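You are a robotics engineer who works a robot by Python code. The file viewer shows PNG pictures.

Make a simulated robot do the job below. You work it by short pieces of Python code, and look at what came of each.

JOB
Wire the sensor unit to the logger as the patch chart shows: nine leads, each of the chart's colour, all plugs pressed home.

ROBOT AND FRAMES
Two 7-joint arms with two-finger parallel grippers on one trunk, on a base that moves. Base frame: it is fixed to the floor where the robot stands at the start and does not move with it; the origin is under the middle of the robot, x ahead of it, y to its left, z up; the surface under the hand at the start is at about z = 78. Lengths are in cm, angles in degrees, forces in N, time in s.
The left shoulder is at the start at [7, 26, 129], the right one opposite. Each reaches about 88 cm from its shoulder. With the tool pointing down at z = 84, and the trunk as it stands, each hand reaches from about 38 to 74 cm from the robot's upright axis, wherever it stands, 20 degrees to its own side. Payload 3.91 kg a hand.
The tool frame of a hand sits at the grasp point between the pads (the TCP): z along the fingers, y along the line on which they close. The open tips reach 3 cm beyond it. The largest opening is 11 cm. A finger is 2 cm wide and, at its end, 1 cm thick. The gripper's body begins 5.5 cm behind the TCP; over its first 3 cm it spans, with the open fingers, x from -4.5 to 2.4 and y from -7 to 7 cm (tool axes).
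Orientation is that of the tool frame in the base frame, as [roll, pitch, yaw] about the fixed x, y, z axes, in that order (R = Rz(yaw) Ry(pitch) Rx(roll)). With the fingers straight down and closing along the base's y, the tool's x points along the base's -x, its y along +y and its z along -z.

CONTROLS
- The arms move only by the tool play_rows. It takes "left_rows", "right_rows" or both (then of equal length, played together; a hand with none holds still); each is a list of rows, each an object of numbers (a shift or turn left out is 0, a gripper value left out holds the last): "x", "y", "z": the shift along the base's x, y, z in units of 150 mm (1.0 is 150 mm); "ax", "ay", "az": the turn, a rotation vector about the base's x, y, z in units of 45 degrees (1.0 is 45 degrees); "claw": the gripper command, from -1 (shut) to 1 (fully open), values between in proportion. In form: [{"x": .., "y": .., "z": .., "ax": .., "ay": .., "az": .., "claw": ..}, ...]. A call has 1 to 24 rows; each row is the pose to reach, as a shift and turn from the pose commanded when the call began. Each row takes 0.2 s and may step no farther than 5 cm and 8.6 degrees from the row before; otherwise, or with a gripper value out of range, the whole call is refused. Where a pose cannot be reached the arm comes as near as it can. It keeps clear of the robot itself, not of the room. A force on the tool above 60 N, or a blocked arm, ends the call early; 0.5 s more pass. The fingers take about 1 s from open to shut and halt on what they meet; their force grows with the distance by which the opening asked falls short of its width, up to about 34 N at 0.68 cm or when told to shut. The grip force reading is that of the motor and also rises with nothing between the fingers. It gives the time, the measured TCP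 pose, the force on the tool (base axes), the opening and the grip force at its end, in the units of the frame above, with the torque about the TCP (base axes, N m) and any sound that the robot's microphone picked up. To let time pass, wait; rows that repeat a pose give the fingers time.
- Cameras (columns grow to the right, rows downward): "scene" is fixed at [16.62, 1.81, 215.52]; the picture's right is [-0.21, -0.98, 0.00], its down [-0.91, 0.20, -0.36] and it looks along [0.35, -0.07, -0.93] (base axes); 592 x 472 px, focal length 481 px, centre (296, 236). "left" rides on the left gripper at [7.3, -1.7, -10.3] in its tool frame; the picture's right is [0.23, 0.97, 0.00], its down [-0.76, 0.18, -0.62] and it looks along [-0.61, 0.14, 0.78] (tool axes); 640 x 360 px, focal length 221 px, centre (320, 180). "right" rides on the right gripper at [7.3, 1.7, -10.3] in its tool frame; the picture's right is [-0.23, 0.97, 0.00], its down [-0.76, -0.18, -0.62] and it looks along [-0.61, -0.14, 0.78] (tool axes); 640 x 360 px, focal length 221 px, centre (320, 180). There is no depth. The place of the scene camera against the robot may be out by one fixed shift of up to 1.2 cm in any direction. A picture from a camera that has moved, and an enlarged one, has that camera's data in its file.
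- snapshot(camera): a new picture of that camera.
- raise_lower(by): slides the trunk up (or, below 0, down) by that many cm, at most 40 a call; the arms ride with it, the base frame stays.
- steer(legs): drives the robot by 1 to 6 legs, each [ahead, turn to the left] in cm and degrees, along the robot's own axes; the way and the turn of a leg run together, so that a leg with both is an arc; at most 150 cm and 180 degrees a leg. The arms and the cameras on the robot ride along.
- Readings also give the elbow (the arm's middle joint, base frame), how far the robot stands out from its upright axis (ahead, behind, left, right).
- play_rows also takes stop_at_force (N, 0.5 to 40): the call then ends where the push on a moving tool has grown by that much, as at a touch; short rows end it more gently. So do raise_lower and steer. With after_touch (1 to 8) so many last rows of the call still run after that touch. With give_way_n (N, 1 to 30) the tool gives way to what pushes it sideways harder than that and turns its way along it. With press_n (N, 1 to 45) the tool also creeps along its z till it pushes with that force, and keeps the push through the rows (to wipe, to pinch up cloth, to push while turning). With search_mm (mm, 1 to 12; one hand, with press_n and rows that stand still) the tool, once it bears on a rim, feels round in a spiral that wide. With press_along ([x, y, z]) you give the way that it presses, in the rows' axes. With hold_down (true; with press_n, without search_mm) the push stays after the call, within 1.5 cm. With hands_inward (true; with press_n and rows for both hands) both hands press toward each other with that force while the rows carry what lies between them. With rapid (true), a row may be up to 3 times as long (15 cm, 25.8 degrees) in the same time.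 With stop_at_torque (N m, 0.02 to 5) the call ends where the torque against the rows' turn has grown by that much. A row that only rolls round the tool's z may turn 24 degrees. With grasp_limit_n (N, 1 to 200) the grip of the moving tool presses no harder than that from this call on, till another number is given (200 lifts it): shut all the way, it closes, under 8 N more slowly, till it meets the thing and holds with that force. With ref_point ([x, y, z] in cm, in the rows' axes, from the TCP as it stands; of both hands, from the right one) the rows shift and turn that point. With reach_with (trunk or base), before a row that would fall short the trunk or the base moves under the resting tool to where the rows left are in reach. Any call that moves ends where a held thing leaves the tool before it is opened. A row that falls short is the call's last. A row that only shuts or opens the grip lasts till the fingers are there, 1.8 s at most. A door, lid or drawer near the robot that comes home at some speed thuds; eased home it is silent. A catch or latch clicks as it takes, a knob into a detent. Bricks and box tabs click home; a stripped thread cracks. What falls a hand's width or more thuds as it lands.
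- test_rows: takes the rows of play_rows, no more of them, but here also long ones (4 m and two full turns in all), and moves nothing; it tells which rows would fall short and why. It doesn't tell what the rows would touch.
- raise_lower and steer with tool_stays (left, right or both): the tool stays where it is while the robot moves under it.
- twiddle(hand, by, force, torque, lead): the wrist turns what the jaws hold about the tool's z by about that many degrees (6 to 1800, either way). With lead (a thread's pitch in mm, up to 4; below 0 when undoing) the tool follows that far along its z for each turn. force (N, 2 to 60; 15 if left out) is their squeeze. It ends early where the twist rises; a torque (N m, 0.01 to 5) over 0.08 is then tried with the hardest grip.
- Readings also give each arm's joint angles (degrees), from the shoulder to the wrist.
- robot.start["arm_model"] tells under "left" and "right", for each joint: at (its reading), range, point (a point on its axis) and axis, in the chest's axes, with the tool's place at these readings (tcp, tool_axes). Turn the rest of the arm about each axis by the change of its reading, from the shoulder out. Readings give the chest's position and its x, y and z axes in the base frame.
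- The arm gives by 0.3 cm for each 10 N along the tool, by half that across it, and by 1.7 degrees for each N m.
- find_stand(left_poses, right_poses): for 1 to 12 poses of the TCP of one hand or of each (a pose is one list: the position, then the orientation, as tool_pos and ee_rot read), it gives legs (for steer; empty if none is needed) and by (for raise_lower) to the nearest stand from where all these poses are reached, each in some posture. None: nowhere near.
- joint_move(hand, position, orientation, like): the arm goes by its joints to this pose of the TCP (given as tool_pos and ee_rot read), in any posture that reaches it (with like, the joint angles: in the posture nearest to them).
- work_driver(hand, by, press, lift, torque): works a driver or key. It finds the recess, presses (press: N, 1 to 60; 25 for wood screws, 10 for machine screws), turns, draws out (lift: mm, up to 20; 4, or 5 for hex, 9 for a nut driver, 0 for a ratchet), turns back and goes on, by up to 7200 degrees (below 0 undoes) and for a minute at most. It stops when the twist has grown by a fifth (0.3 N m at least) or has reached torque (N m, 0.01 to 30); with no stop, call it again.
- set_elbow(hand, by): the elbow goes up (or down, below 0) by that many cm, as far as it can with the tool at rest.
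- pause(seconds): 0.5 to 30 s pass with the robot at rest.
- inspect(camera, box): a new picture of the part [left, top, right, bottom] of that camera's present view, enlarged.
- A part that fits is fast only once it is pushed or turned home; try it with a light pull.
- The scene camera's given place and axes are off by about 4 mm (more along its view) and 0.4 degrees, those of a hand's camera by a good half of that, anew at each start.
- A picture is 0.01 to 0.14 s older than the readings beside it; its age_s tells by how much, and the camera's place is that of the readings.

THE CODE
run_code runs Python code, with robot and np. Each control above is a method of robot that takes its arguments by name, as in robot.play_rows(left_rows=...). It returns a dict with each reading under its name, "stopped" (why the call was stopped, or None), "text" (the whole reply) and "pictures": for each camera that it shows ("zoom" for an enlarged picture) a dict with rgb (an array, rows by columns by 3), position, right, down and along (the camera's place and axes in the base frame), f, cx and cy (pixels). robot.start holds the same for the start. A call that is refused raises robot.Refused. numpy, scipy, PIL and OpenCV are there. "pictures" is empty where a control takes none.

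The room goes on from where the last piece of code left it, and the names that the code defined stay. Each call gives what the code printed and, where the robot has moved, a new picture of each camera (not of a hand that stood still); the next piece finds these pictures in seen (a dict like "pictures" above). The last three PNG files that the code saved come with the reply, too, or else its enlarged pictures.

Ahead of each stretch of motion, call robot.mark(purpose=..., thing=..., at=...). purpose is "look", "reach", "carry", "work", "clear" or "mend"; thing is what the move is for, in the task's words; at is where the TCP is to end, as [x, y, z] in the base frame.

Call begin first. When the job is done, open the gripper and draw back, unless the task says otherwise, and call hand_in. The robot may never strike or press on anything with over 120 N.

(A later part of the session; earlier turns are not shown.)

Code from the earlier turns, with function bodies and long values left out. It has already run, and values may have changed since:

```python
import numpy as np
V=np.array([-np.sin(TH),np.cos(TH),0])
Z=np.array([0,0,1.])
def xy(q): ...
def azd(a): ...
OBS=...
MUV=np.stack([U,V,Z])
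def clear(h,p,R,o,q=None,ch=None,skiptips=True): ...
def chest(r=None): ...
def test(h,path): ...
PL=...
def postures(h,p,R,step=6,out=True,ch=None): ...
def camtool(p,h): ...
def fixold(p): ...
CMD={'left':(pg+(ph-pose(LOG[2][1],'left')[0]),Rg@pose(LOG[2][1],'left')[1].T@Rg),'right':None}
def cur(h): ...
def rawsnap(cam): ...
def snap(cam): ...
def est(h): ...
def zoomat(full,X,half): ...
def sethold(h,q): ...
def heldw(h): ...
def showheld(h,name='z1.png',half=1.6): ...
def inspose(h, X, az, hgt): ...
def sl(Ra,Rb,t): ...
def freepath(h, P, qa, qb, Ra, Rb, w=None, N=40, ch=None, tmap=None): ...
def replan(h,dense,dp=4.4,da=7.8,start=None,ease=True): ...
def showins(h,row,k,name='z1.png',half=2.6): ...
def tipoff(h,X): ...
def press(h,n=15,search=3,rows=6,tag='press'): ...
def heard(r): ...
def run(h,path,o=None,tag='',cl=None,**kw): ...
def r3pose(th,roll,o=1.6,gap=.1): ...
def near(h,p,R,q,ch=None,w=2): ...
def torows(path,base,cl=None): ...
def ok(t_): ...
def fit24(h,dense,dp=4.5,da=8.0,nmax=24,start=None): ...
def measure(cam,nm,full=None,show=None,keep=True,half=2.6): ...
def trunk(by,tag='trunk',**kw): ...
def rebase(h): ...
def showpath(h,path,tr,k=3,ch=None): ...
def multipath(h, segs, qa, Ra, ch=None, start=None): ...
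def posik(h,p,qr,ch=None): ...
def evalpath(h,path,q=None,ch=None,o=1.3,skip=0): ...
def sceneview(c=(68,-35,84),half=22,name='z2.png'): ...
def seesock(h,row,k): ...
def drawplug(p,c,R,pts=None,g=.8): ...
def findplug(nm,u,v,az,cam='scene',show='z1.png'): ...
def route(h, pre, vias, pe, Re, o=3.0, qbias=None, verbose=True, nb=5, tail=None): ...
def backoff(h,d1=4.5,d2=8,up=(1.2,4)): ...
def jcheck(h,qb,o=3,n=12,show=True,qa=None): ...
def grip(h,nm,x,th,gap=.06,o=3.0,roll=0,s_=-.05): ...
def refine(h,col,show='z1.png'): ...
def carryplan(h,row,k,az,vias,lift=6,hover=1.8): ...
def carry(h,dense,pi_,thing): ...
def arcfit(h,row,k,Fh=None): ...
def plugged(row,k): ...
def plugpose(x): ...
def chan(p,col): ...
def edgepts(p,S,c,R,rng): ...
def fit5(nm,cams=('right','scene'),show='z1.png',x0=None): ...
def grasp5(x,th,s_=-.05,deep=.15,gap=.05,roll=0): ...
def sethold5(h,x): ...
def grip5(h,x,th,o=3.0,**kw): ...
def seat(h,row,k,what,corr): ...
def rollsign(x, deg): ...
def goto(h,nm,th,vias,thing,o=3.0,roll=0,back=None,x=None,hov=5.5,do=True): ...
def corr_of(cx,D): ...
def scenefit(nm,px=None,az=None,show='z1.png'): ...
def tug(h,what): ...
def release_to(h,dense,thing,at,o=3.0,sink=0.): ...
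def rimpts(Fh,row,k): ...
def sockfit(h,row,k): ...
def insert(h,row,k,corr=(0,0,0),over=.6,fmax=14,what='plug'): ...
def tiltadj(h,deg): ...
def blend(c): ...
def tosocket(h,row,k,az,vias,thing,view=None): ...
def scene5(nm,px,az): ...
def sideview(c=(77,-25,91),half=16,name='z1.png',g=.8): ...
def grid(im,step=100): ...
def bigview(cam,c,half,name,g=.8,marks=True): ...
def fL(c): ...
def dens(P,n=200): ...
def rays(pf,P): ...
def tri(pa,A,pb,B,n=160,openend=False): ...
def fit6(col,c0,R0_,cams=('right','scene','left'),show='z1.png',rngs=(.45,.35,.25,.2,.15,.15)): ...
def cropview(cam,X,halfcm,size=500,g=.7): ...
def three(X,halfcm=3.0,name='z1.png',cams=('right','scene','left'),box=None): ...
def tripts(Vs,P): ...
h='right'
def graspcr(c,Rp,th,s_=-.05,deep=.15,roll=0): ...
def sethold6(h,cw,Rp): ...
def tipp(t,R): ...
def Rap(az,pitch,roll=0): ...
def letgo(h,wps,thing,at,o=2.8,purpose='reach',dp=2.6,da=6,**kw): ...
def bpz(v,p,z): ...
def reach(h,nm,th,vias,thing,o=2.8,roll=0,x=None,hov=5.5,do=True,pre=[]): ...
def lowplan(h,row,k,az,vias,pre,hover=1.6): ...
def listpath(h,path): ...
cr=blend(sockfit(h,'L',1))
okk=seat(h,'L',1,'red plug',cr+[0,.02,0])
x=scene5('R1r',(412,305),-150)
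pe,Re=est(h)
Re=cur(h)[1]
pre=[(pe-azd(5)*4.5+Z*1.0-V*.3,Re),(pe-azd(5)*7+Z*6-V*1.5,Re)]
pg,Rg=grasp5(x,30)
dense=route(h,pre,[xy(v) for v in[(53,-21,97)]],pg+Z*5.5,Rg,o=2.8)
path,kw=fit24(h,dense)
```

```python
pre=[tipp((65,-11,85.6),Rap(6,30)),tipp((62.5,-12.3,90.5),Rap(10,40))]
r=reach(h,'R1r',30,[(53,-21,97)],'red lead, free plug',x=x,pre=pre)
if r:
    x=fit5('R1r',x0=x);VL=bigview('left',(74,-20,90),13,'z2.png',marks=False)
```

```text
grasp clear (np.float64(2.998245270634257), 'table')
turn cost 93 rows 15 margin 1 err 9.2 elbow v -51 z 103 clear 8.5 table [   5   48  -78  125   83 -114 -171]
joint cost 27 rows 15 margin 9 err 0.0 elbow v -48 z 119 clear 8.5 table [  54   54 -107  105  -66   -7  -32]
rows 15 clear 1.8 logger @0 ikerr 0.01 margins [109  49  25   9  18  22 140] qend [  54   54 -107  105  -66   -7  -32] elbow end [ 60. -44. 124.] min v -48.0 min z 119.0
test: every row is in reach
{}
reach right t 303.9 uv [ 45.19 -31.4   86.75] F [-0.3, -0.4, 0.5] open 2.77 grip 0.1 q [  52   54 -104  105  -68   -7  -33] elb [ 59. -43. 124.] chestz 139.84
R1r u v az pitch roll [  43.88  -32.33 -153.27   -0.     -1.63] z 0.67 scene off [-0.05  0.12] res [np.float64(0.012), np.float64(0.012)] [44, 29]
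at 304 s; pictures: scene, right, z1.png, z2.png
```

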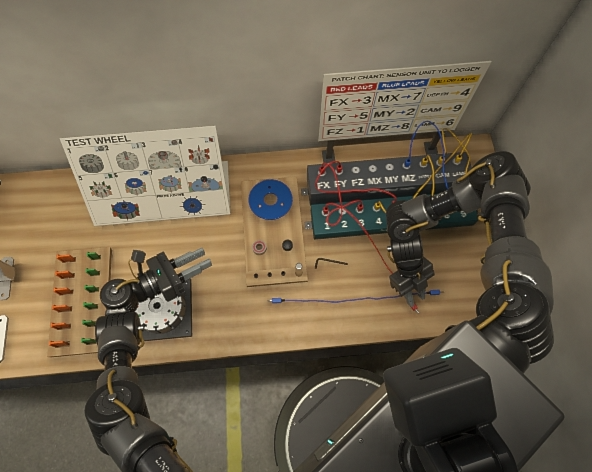

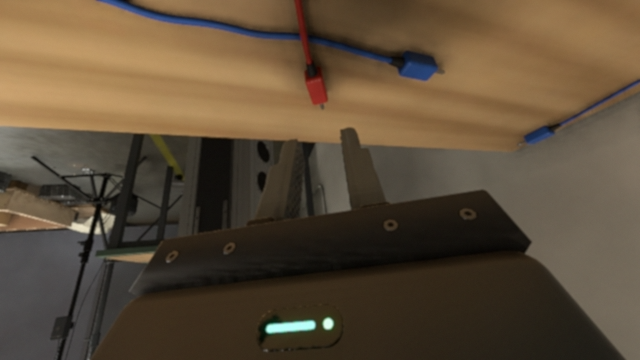

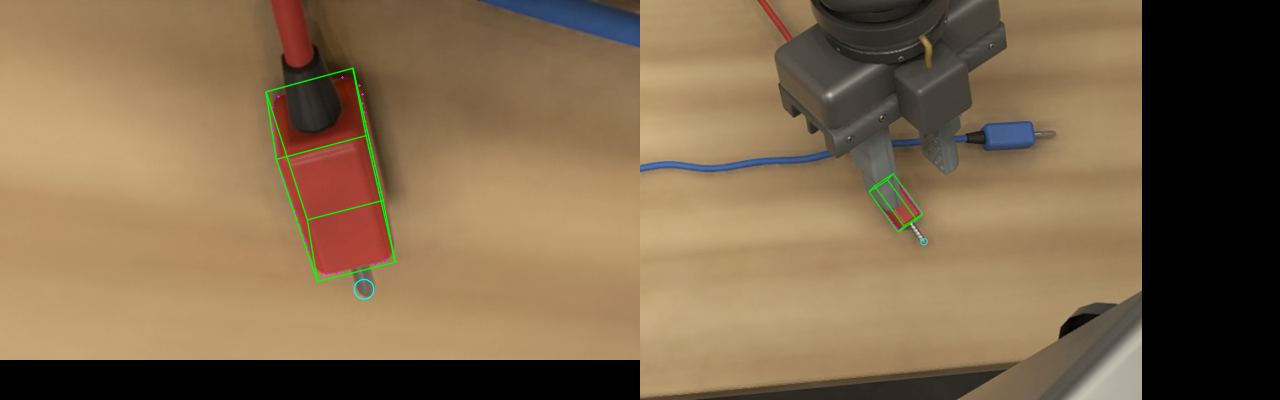

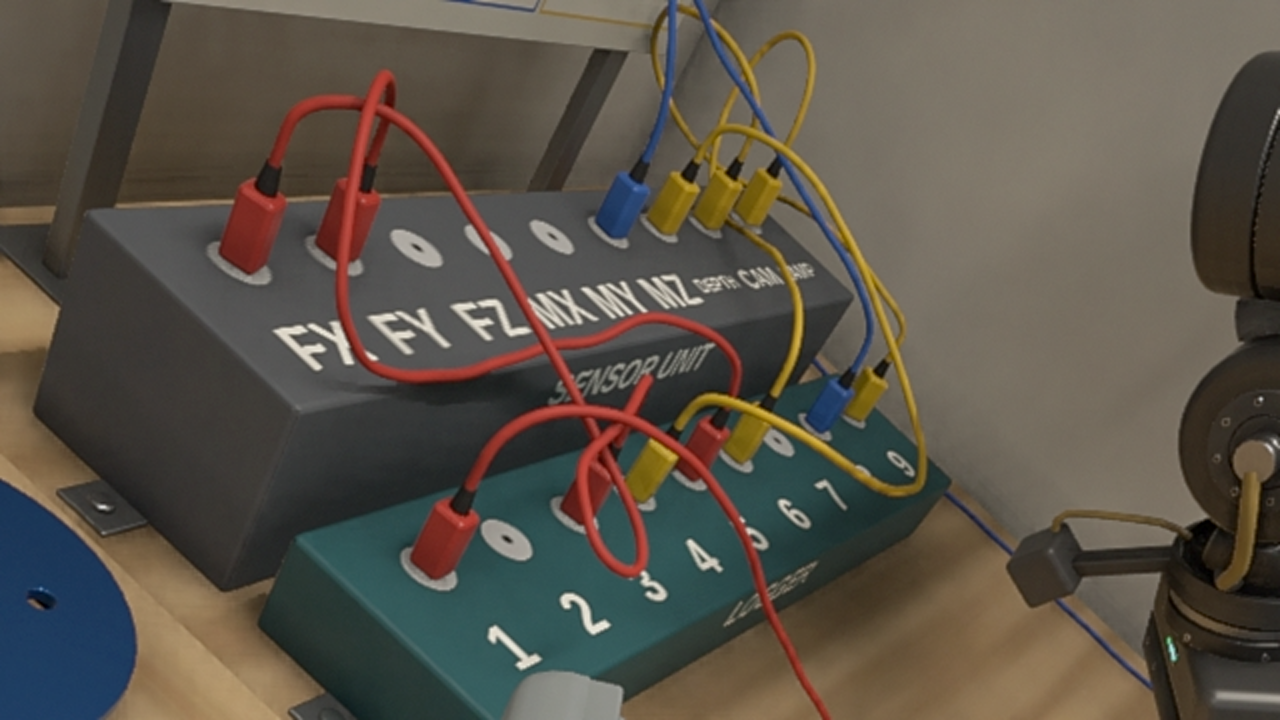

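```python
x[3]=x[4]=0
r=grip5(h,x,30,o=2.8);refine(h,'R',show='z3.png')
if 1.24<r['right_opening']<1.34:
    dense,pi_,Ri=carryplan(h,'S',3,5,[(52,-29.5,90),(65,-25,99),(77.5,-21.8,98.5)])
    path,kw=fit24(h,dense);listpath(h,path);t_=test(h,path)
```

```text
rows 4 clear 3.0 table @3 ikerr 0.01 margins [113  73  42  41  18 108 133] qend [  47   50 -105   94  -62   -7  -39] elbow end [ 58. -42. 121.] min v -44.0 min z 121.0
test: every row is in reach
grip right t 306.1 uv [ 45.39 -31.55  81.25] F [-0.4, 0.2, -0.7] open 1.25 grip 33.7 q [  47   49 -105   93  -63   -6  -40] elb [ 58. -42. 121.] chestz 139.83
held c [-0.17  0.    2.97] tilt 30.4
edges [(1, -0.35, np.float64(-0.05)), (1, -0.25, np.float64(-0.05)), (1, 0.25, np.float64(-0.05)), (1, 0.35, np.float64(-0.18)), (-1, -0.42, np.float64(0.06)), (-1, 0.42, np.float64(0.06))]
shift along -0.03 up -0.05 (size -0.00) c [-0.12  0.    3.  ]
seat clear (np.float64(0.5102456438629019), 'sensor') [ 82.68 -20.79  92.78]
turn cost 19 rows 14 margin 12 err 0.0 elbow v -48 z 122 clear 2.7 pS2 [  57   52 -114   85   17  -59  -67]
joint cost 15 rows 15 margin 19 err 0.0 elbow v -57 z 122 clear 2.7 pS2 [ 47  54 -98  85  21 -57 -80]
joint cost 16 rows 16 margin 19 err 0.0 elbow v -57 z 122 clear 2.7 pS2 [ 45  54 -95  85  22 -57 -82]
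joint cost 16 rows 16 margin 19 err 0.0 elbow v -57 z 122 clear 2.7 pS2 [ 44  54 -93  85  22 -57 -84]
joint cost 15 rows 15 margin 19 err 0.0 elbow v -56 z 122 clear 2.7 pS2 [  49   54 -101   85   21  -58  -78]
joint cost 15 rows 15 margin 19 err 0.0 elbow v -56 z 122 clear 2.7 pS2 [  50   53 -103   85   20  -58  -76]
[ 43.9 -32.3  81.1] z [-0.4 -0.2 -0.9] x [ 0.8  0.4 -0.5] cam [ 57. -28.  89.] [  49   52 -104   99  -65   -7  -37] 5.4 table
[ 46.7 -31.2  83.5] z [-0.4 -0.1 -0.9] x [ 0.8  0.4 -0.4] cam [ 59. -27.  93.] [  51   58 -102  105  -62  -10  -39] 8.0 table
[ 49.3 -30.2  85.6] z [-0.3 -0.  -1. ] x [ 0.8  0.5 -0.3] cam [ 61. -28.  97.] [  53   63 -100  110  -58  -13  -42] 10.2 table
[ 51.9 -29.1  87.5] z [-0.2  0.1 -1. ] x [ 0.9  0.5 -0.1] cam [ 63. -28. 100.] [ 53  68 -98 114 -53 -16 -44] 12.2 table
[ 54.4 -28.1  89.5] z [-0.1  0.2 -1. ] x [ 0.9  0.4 -0. ] cam [ 64. -28. 103.] [ 54  72 -97 117 -48 -19 -46] 12.3 wall
[ 56.9 -27.   91.6] z [ 0.   0.2 -1. ] x [0.9 0.4 0.1] cam [ 65. -29. 106.] [ 54  76 -95 120 -42 -22 -48] 10.5 wall
[ 59.6 -26.   93.7] z [ 0.1  0.3 -0.9] x [0.9 0.3 0.2] cam [ 66. -29. 108.] [ 53  78 -94 122 -36 -26 -50] 9.2 wall
[ 62.5 -24.9  95.5] z [ 0.2  0.4 -0.9] x [0.9 0.3 0.4] cam [ 67. -29. 110.] [ 53  80 -93 123 -29 -30 -52] 8.6 wall
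[ 66.1 -23.9  96.4] z [ 0.4  0.4 -0.9] x [0.9 0.2 0.5] cam [ 68. -29. 112.] [ 52  79 -93 121 -22 -35 -55] 8.8 wall
[ 70.2 -22.9  96.6] z [ 0.5  0.4 -0.8] x [0.8 0.1 0.6] cam [ 70. -28. 112.] [ 51  77 -92 118 -15 -40 -58] 9.3 pL4
[ 74.5 -22.   96.6] z [ 0.6  0.3 -0.7] x [0.8 0.1 0.7] cam [ 73. -27. 112.] [ 50  73 -92 113  -8 -45 -62] 8.9 pL4
[ 78.6 -21.2  96.6] z [ 0.7  0.3 -0.7] x [0.7 0.  0.7] cam [ 75. -26. 111.] [ 49  69 -92 107   0 -50 -67] 9.0 sensor
[ 82.1 -20.8  95.4] z [ 0.8  0.2 -0.6] x [0.6 0.  0.8] cam [ 76. -25. 110.] [ 48  63 -93  99  10 -54 -73] 5.8 pS2
[ 84.4 -20.6  92.5] z [ 0.8  0.1 -0.5] x [0.5 0.  0.8] cam [ 77. -24. 107.] [ 47  56 -96  89  18 -57 -79] 3.0 pS2
[ 85.3 -20.6  91.3] z [ 0.9  0.1 -0.5] x [0.5 0.  0.9] cam [ 77. -23. 105.] [ 47  54 -98  85  21 -57 -80] 2.7 pS2
test: every row is in reach
at 306 s; pictures: scene, right, z3.png
```

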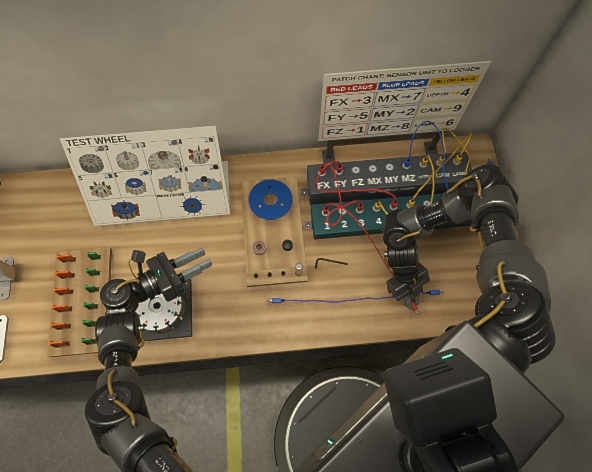

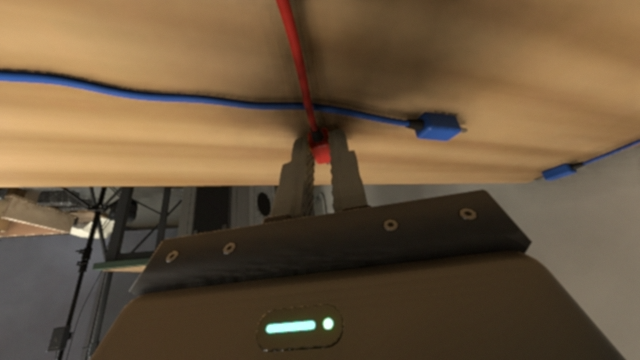

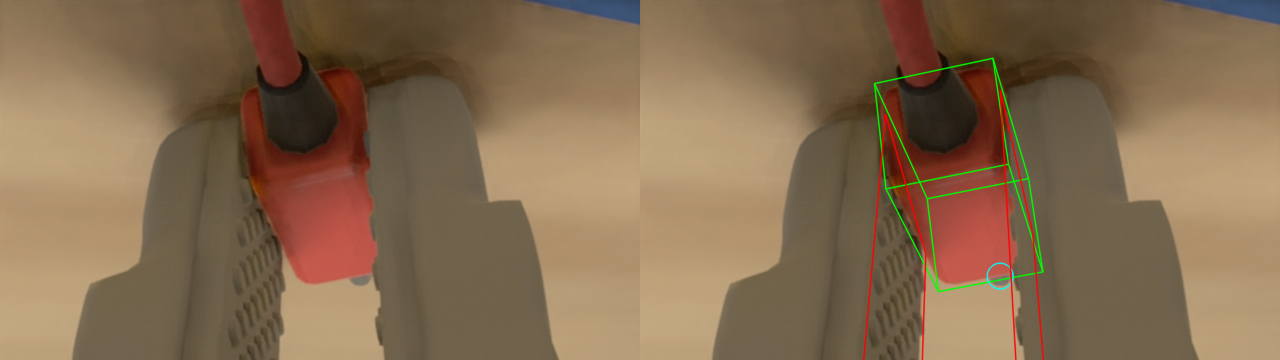

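```python
r=carry(h,dense,pi_,'red plug to sensor socket FZ')
refine(h,'R',show='z3.png');cr=blend(sockfit(h,'S',3));print(cr);showins(h,'S',3,'z3.png')
VL=bigview('left',(77,-18,93),13,'z1.png',marks=False);VS=bigview('scene',(77,-22,88),18,'z2.png',marks=False)
```

```text
rows 15 clear 2.7 pS2 @14 ikerr 0.01 margins [113  67  43  21  19  58  92] qend [ 47  54 -98  85  21 -57 -80] elbow end [ 58. -44. 122.] min v -57.0 min z 122.0
test: every row is in reach
carry right t 309.8 uv [ 82.56 -20.82  92.74] F [-0.1, 0.3, -0.6] open 1.25 grip 34.3 q [  48   54 -100   85   20  -58  -78] elb [ 59. -44. 123.] chestz 139.78
edges [(1, -0.35, np.float64(0.0)), (1, -0.25, np.float64(0.0)), (1, 0.25, np.float64(0.0)), (1, 0.35, np.float64(-0.19)), (-1, -0.42, np.float64(0.0)), (-1, 0.42, np.float64(0.01))]
shift along -0.00 up -0.01 (size -0.00) c [-0.11  0.    3.  ]
  socket S3 seen - model [ 0.12  0.14 -0.15  1.11] from [(1, 40), (2, 17), (3, 20), (4, 45), (5, 51)]
[ 0.03  0.08 -0.03]
tip - socket [-0.09 -0.02  1.76] axis [-0.01 -0.   -1.  ]
at 310 s; pictures: scene, right, z3.png, z1.png, z2.png
```

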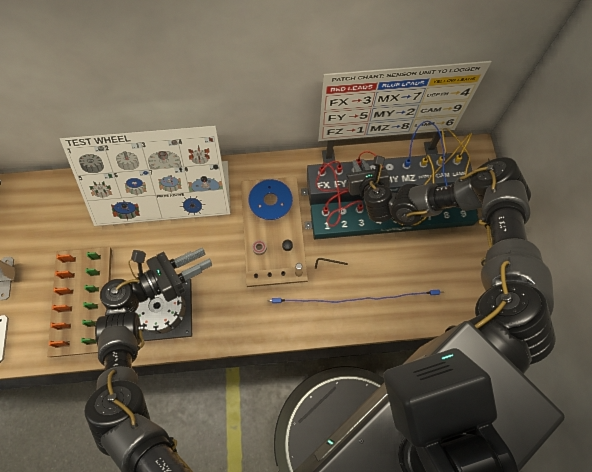

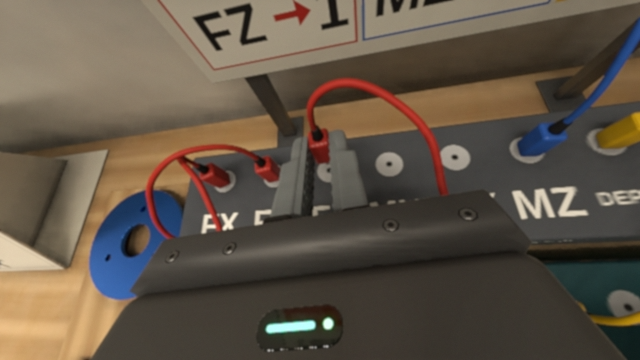

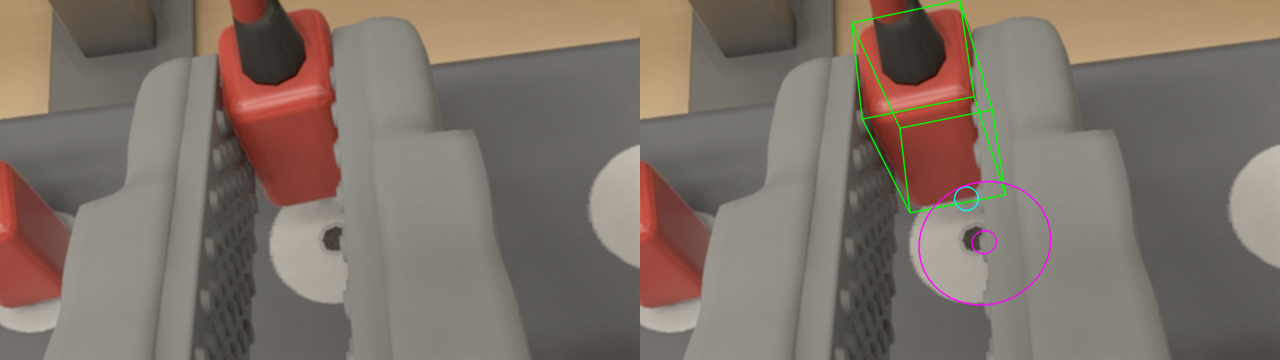

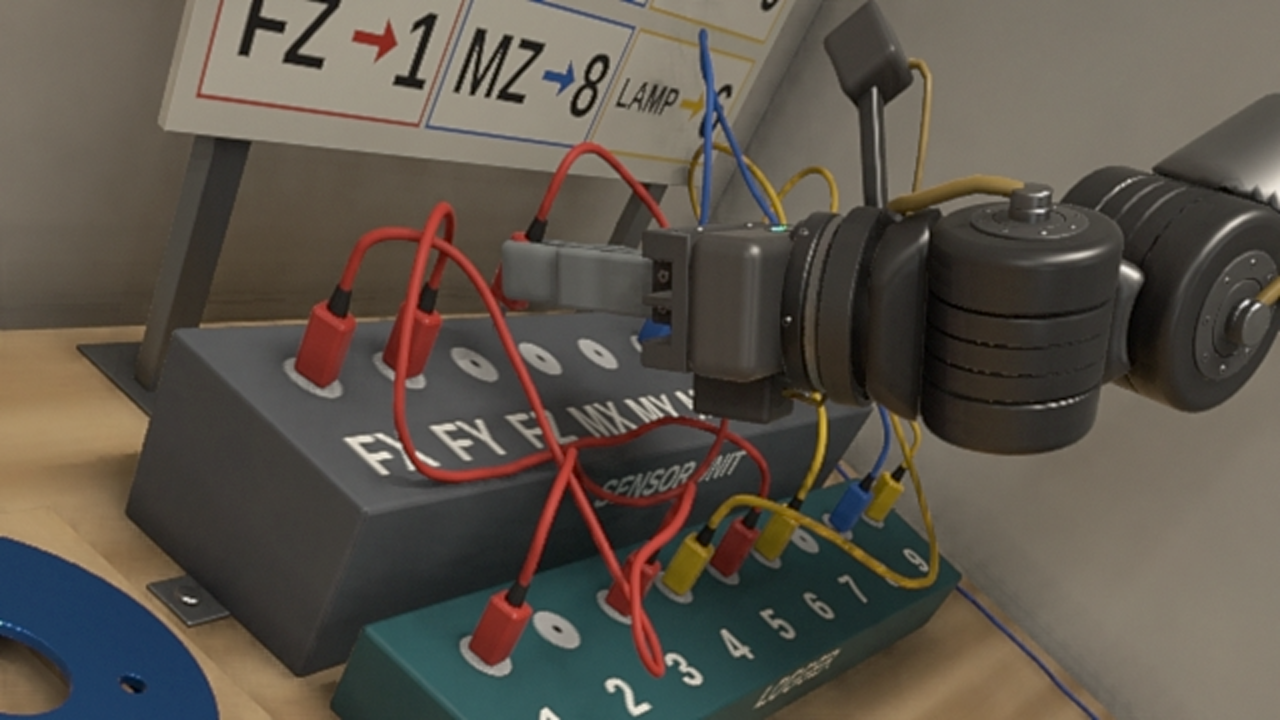

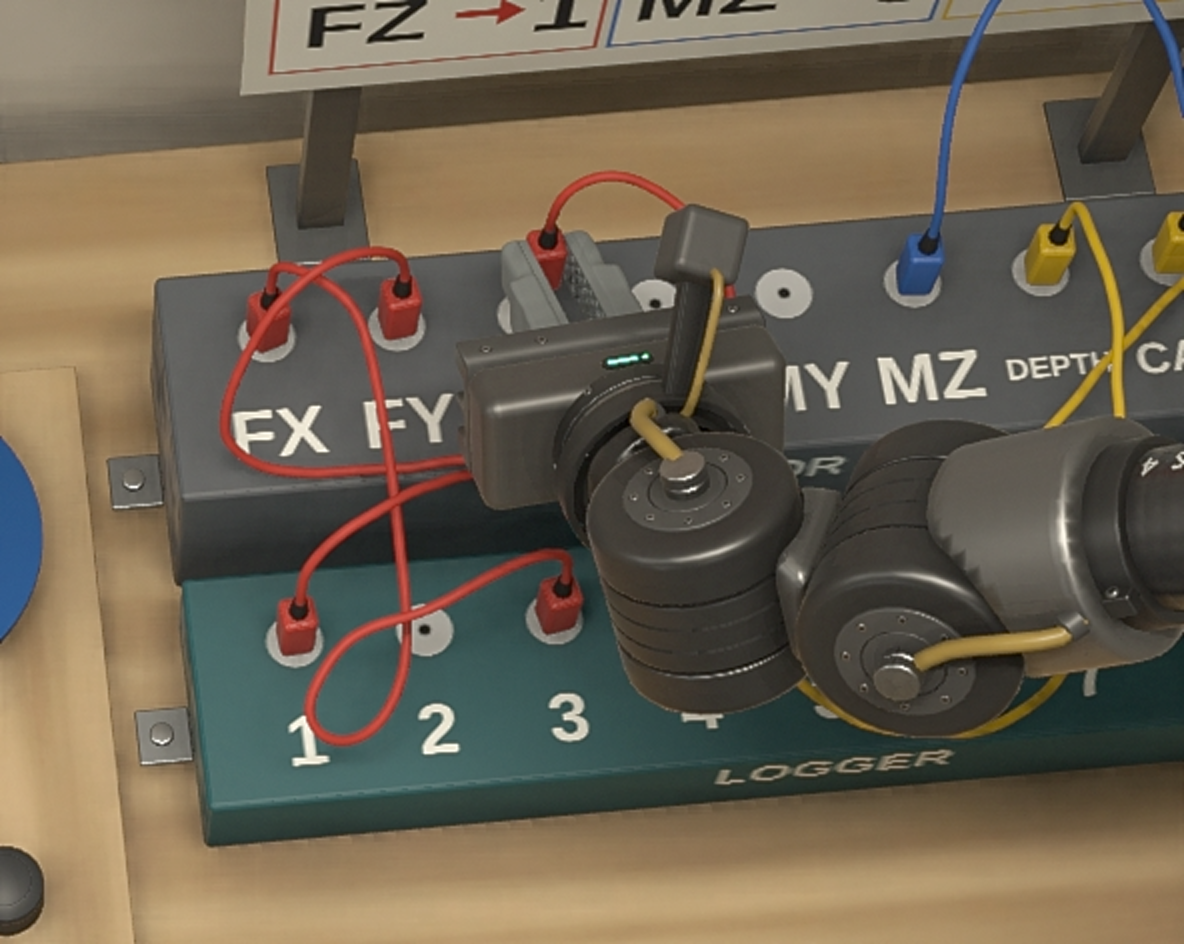

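```python
okk=seat(h,'S',3,'red plug',cr+[0,.02,0]);print(okk)
VL=bigview('left',(77,-20,91),11,'z1.png',marks=False);VS=bigview('scene',(78,-24,88),15,'z2.png',marks=False)
```

```text
insert right t 313.1 uv [ 82.68 -20.63  89.62] F [-1.2, -2.1, 3.9] open 1.25 grip 34.1 q [  46   50 -101   77   23  -55  -77] elb [ 58. -42. 121.] chestz 139.81
  STOPPED: stopped in row 12 (right hand): the force on the tool changed by as much as was asked; the commanded pose now lies on the row's line, as far along as the tool got
   ['heard: snap']
  off target by [-0.12  0.04  0.67] 0.7
   []
tip [ 0.01 -0.04 -1.34] torque [-0.05, -0.11, -0.03]
tug right t 314.0 uv [ 82.74 -20.72  89.65] F [-0.9, -1.1, -4.0] open 1.25 grip 33.6 q [  46   50 -100   78   21  -55  -76] elb [ 58. -42. 121.] chestz 139.86
  rose by 0.05 asked 0.41
True
at 314 s; pictures: scene, right, z1.png, z2.png
```

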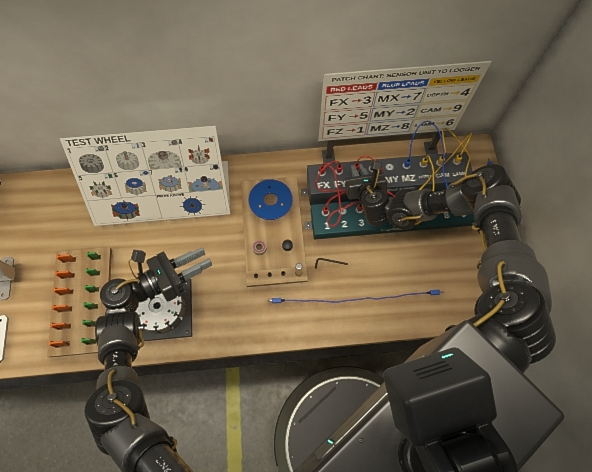

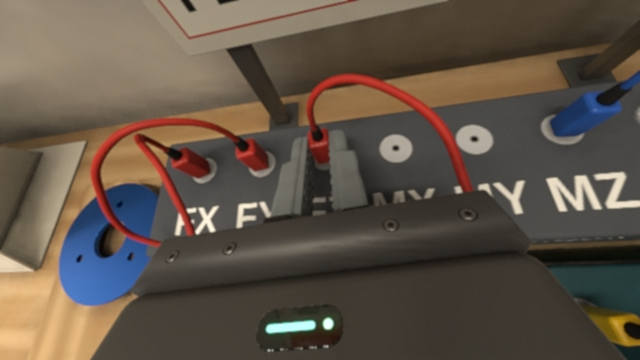

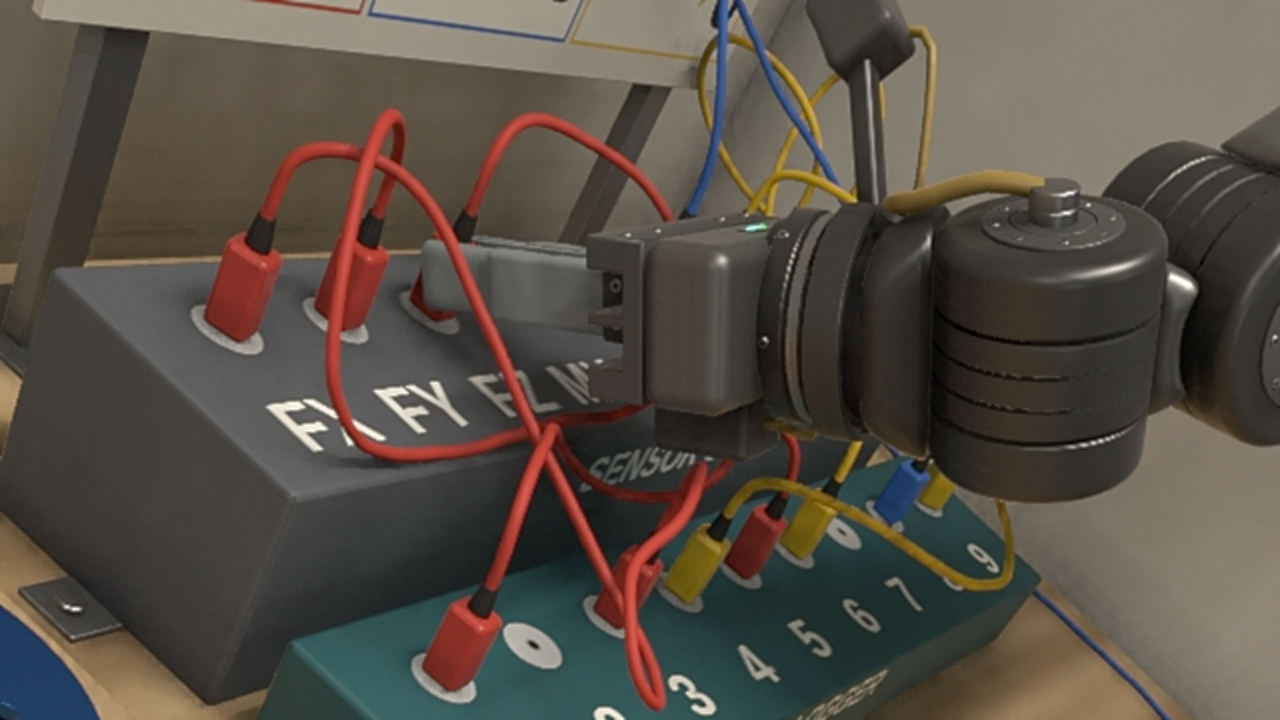

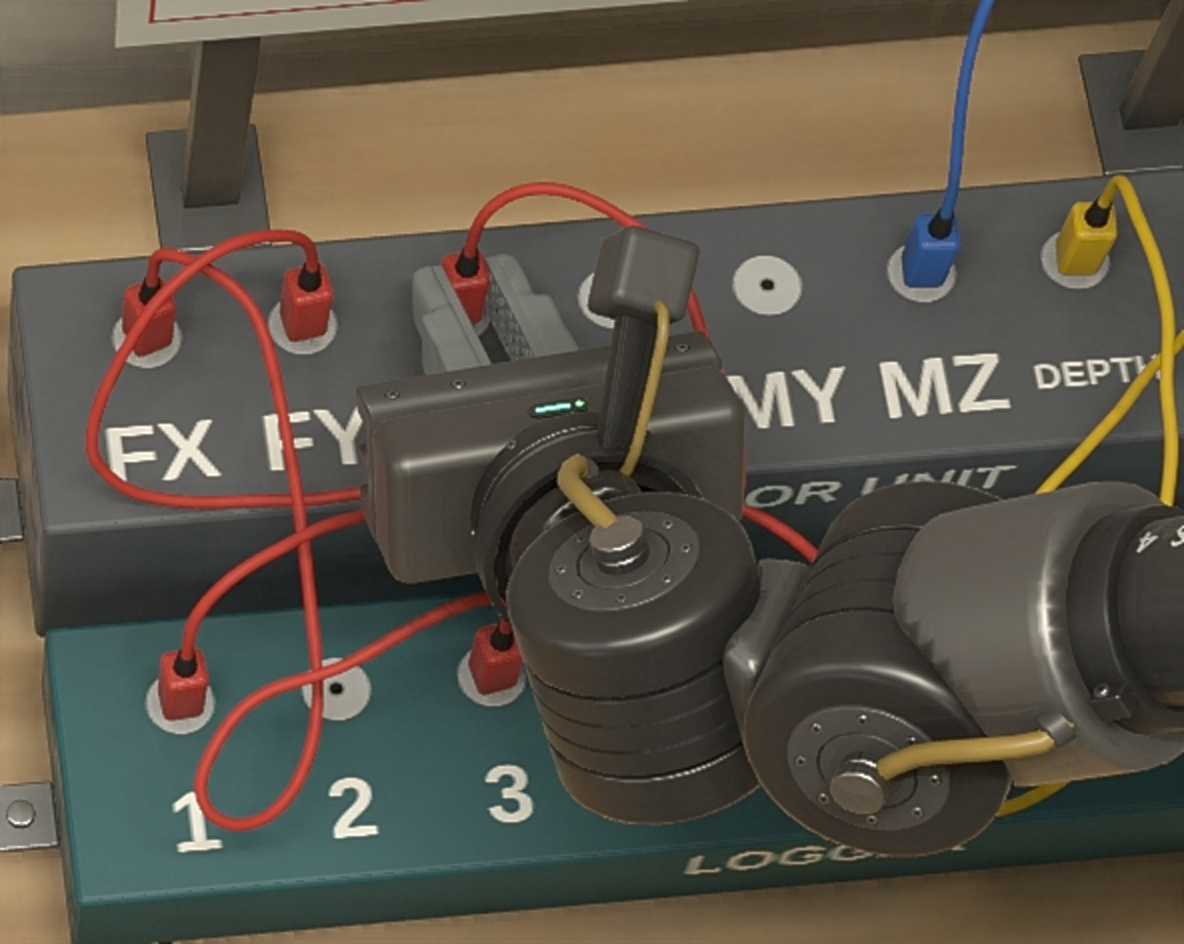

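```python
pe,Re=est(h);zb=-Re[:,2];pg,Rg=grasp5(np.r_[PL['B1l'],0,0][:5],25)
r=letgo(h,[(pe+zb*3+Z*.5,Re),(pe+zb*6.5+Z*2.5,Re),(pe+zb*8.5+Z*6.5+V*.5,Re)],'blue lead for MY and socket 2',pg,o=2.8);plugged('S',3)
VL=bigview('left',(77,-20,92),13,'z1.png',marks=False);VS=bigview('scene',(77,-24,88),17,'z2.png',marks=False)
```

```text
rows 6 clear 2.6 pS2 @0 ikerr 0.01 margins [113  76  37  35  45  41  78] qend [  55   60 -110  109   39  -74  -94] elbow end [ 59. -47. 127.] min v -47.0 min z 122.0
test: every row is in reach
letgo right t 316.3 uv [ 75.6  -20.87 100.4 ] F [-0.1, 0.0, -0.4] open 2.77 grip 0.0 q [  54   61 -107  110   36  -73  -93] elb [ 59. -47. 127.] chestz 139.71
at 316 s; pictures: scene, right, z1.png, z2.png
```

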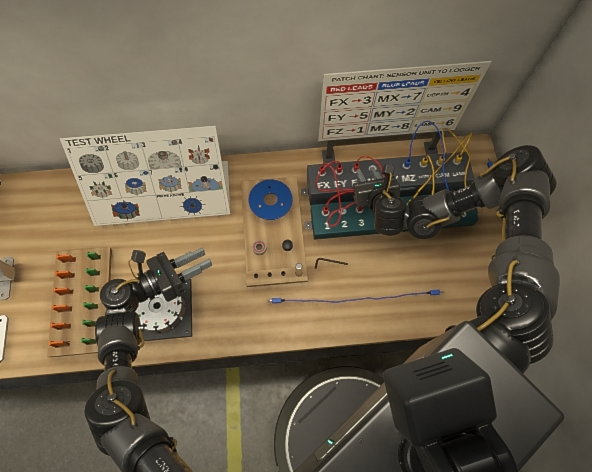

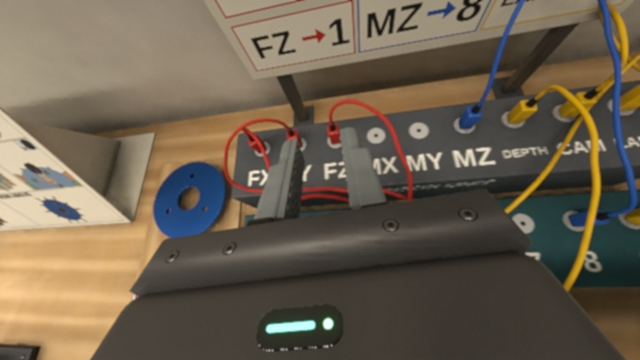

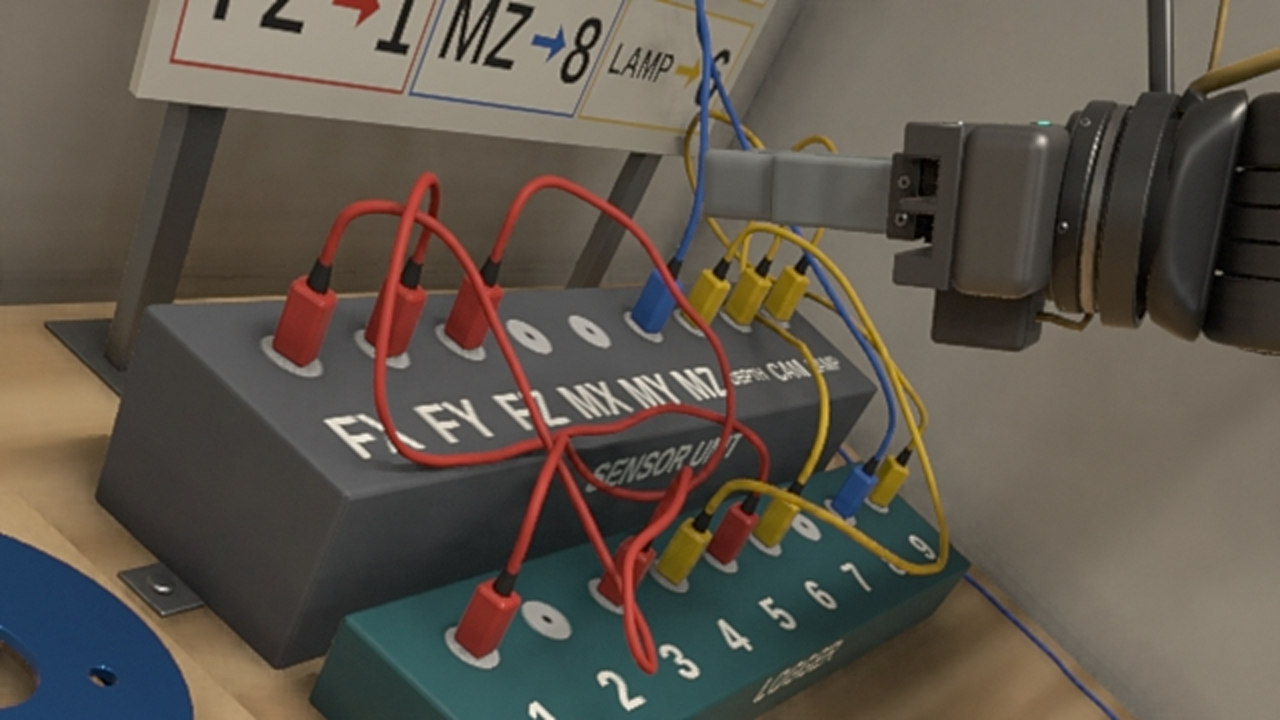

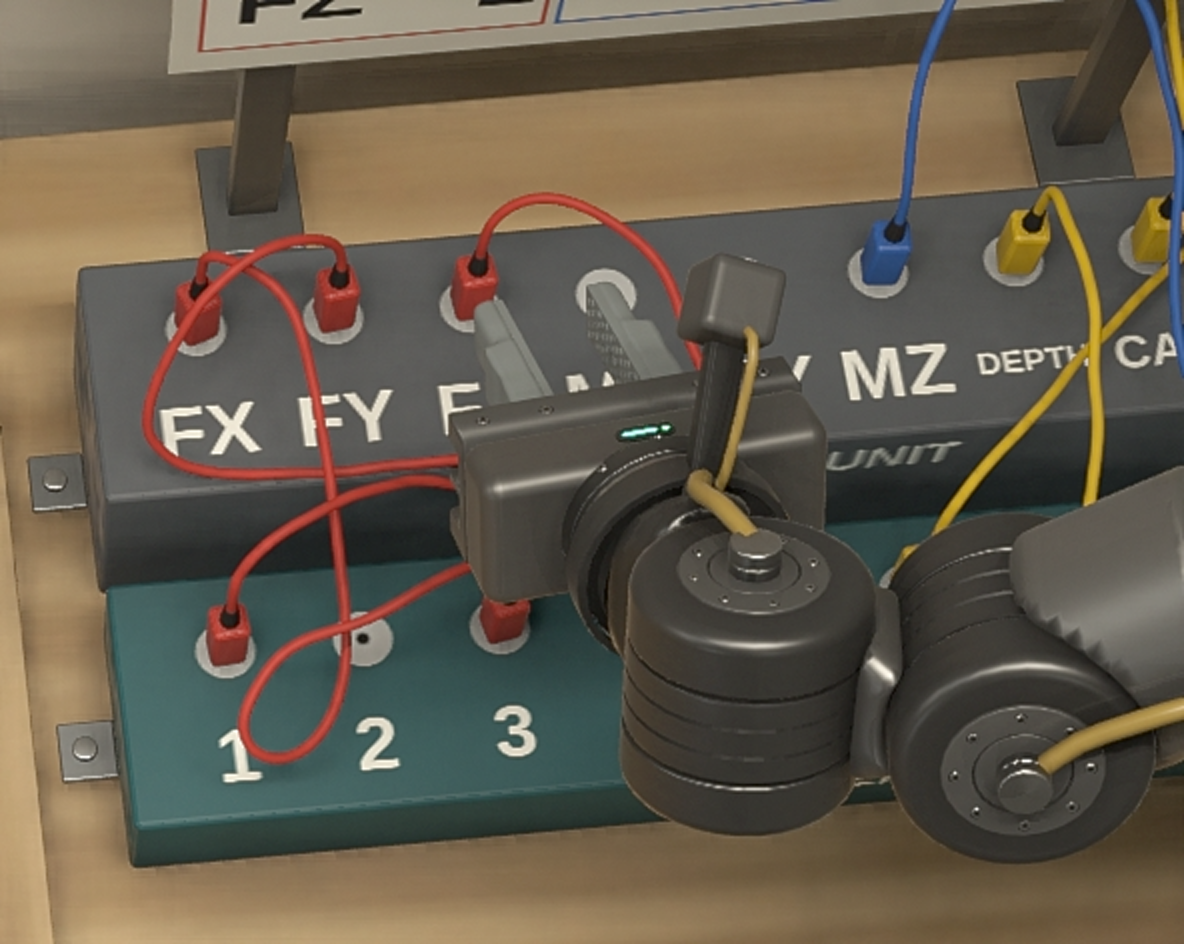

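```python
x=scenefit('B1l');x=np.r_[x[:3],0,0];print(x)
for roll in(-10,-5,0,5,10):
    pg,Rg=grasp5(x,25,roll=roll);ps=postures(h,pg,Rg,10,out=False)
    print(roll,(Rg[:,2]@MUV.T).round(2),[('%.1f %s'%clear(h,pg+Z*dz,Rg,2.8)) for dz in(0,2,5.5)],[(np.round(q[0]).astype(int).tolist(),round(q[2]),'%.1f %s'%clear(h,pg,Rg,2.8,q[0],chest())) for q in ps[:3]])
```

```text
plug scene [49.05  6.76 82.43] med res 0.046
[49.05  6.76 82.43  0.    0.  ]
-10 [ 0.21  0.4  -0.89] ['0.6 strip', '0.7 strip', '3.4 strip'] [([34, 24, -80, 88, -26, -52, 58], 47, '0.6 strip'), ([41, 24, -91, 88, -26, -50, 68], 47, '0.6 strip'), ([28, 23, -70, 88, -25, -54, 48], 46, '0.6 strip')]
-5 [ 0.13  0.41 -0.9 ] ['0.5 strip', '0.6 strip', '3.1 strip'] [([40, 24, -85, 87, -30, -44, 68], 47, '0.5 strip'), ([32, 24, -72, 87, -32, -47, 58], 47, '0.5 strip'), ([48, 24, -98, 87, -27, -41, 78], 47, '0.5 strip')]
0 [ 0.06  0.42 -0.91] ['0.5 strip', '0.5 strip', '2.8 strip'] [([38, 25, -80, 85, -34, -39, 68], 48, '0.5 strip'), ([47, 25, -95, 85, -29, -35, 78], 48, '0.5 strip'), ([30, 23, -66, 84, -38, -43, 58], 46, '0.5 strip')]
5 [-0.02  0.43 -0.9 ] ['0.2 rod', '0.4 rod', '2.7 strip'] [([46, 25, -92, 83, -32, -29, 78], 48, '0.2 rod'), ([37, 25, -75, 83, -38, -33, 68], 46, '0.2 rod'), ([29, 23, -60, 82, -43, -39, 58], 41, '0.2 rod')]
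10 [-0.1   0.44 -0.89] ['-0.4 rod', '-0.1 rod', '2.6 strip'] [([45, 26, -89, 81, -35, -23, 78], 49, '-0.4 rod'), ([36, 25, -71, 80, -42, -28, 68], 42, '-0.4 rod'), ([54, 25, -106, 82, -26, -19, 88], 41, '-0.4 rod')]
at 316 s; pictures: z1.png
```

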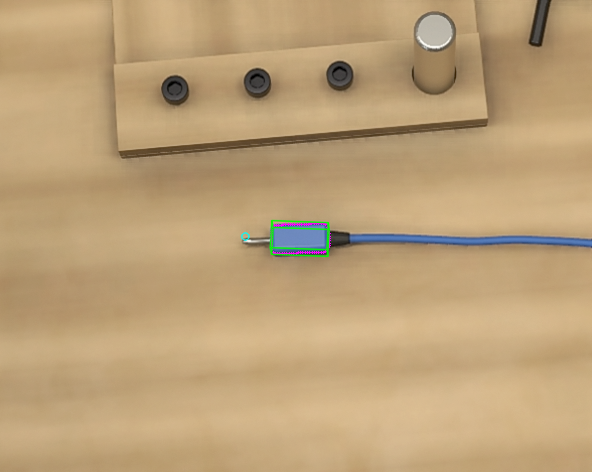

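```python
OBS['strip']=((52.8,57),(-2.8,15),(70,81));OBS['tray']=((52.8,88),(-2.4,15),(70,79))
r=reach(h,'B1l',25,[(65,-14,102),(52,-1,97)],'blue lead for MY and socket 2',x=x,roll=-4)
if r:
    x=fit5('B1l',x0=x);VL=bigview('left',(76,-20,89),11.5,'z2.png',marks=False);VS=bigview('scene',(77,-24,88),17,'z3.png',marks=False)
```

```text
grasp clear (np.float64(1.2966265684630116), 'strip')
turn cost 46 rows 18 margin 1 err 0.0 elbow v -47 z 103 clear 3.3 strip [ -1 -22  -3  97  26 -75 -75]
joint cost 46 rows 18 margin 1 err 0.0 elbow v -48 z 102 clear 3.3 strip [ -1 -22  -3  97  26 -75 -75]
joint cost 46 rows 18 margin 1 err 0.0 elbow v -48 z 102 clear 3.3 strip [ -1 -22  -3  97  26 -75 -75]
joint cost 46 rows 18 margin 1 err 0.0 elbow v -48 z 102 clear 3.3 strip [ -1 -22  -3  97  26 -75 -75]
joint cost 44 rows 18 margin 3 err 0.0 elbow v -48 z 102 clear 3.3 strip [ -1 -20  -4  98  21 -76 -69]
joint cost 19 rows 19 margin 16 err 0.0 elbow v -49 z 109 clear 3.3 strip [ 29  24 -59  95 -49 -54  65]
rows 19 clear 3.3 strip @18 ikerr 0.01 margins [95 47 40 16 35 42 80] qend [ 29  24 -59  95 -49 -54  65] elbow end [ 50. -31. 109.] min v -49.0 min z 109.0
test: every row is in reach
{}
reach right t 320.5 uv [48.64  5.36 86.8 ] F [0.0, 0.2, 0.4] open 2.77 grip 0.0 q [ 29  24 -60  96 -47 -54  63] elb [ 50. -31. 109.] chestz 139.77
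B1l u v az pitch roll [48.94  6.85 86.38 -1.43  0.75] z 0.7 scene off [ 0.05 -0.05] res [np.float64(0.011), np.float64(0.012)] [45, 26]
at 320 s; pictures: scene, right, z1.png, z2.png, z3.png
```

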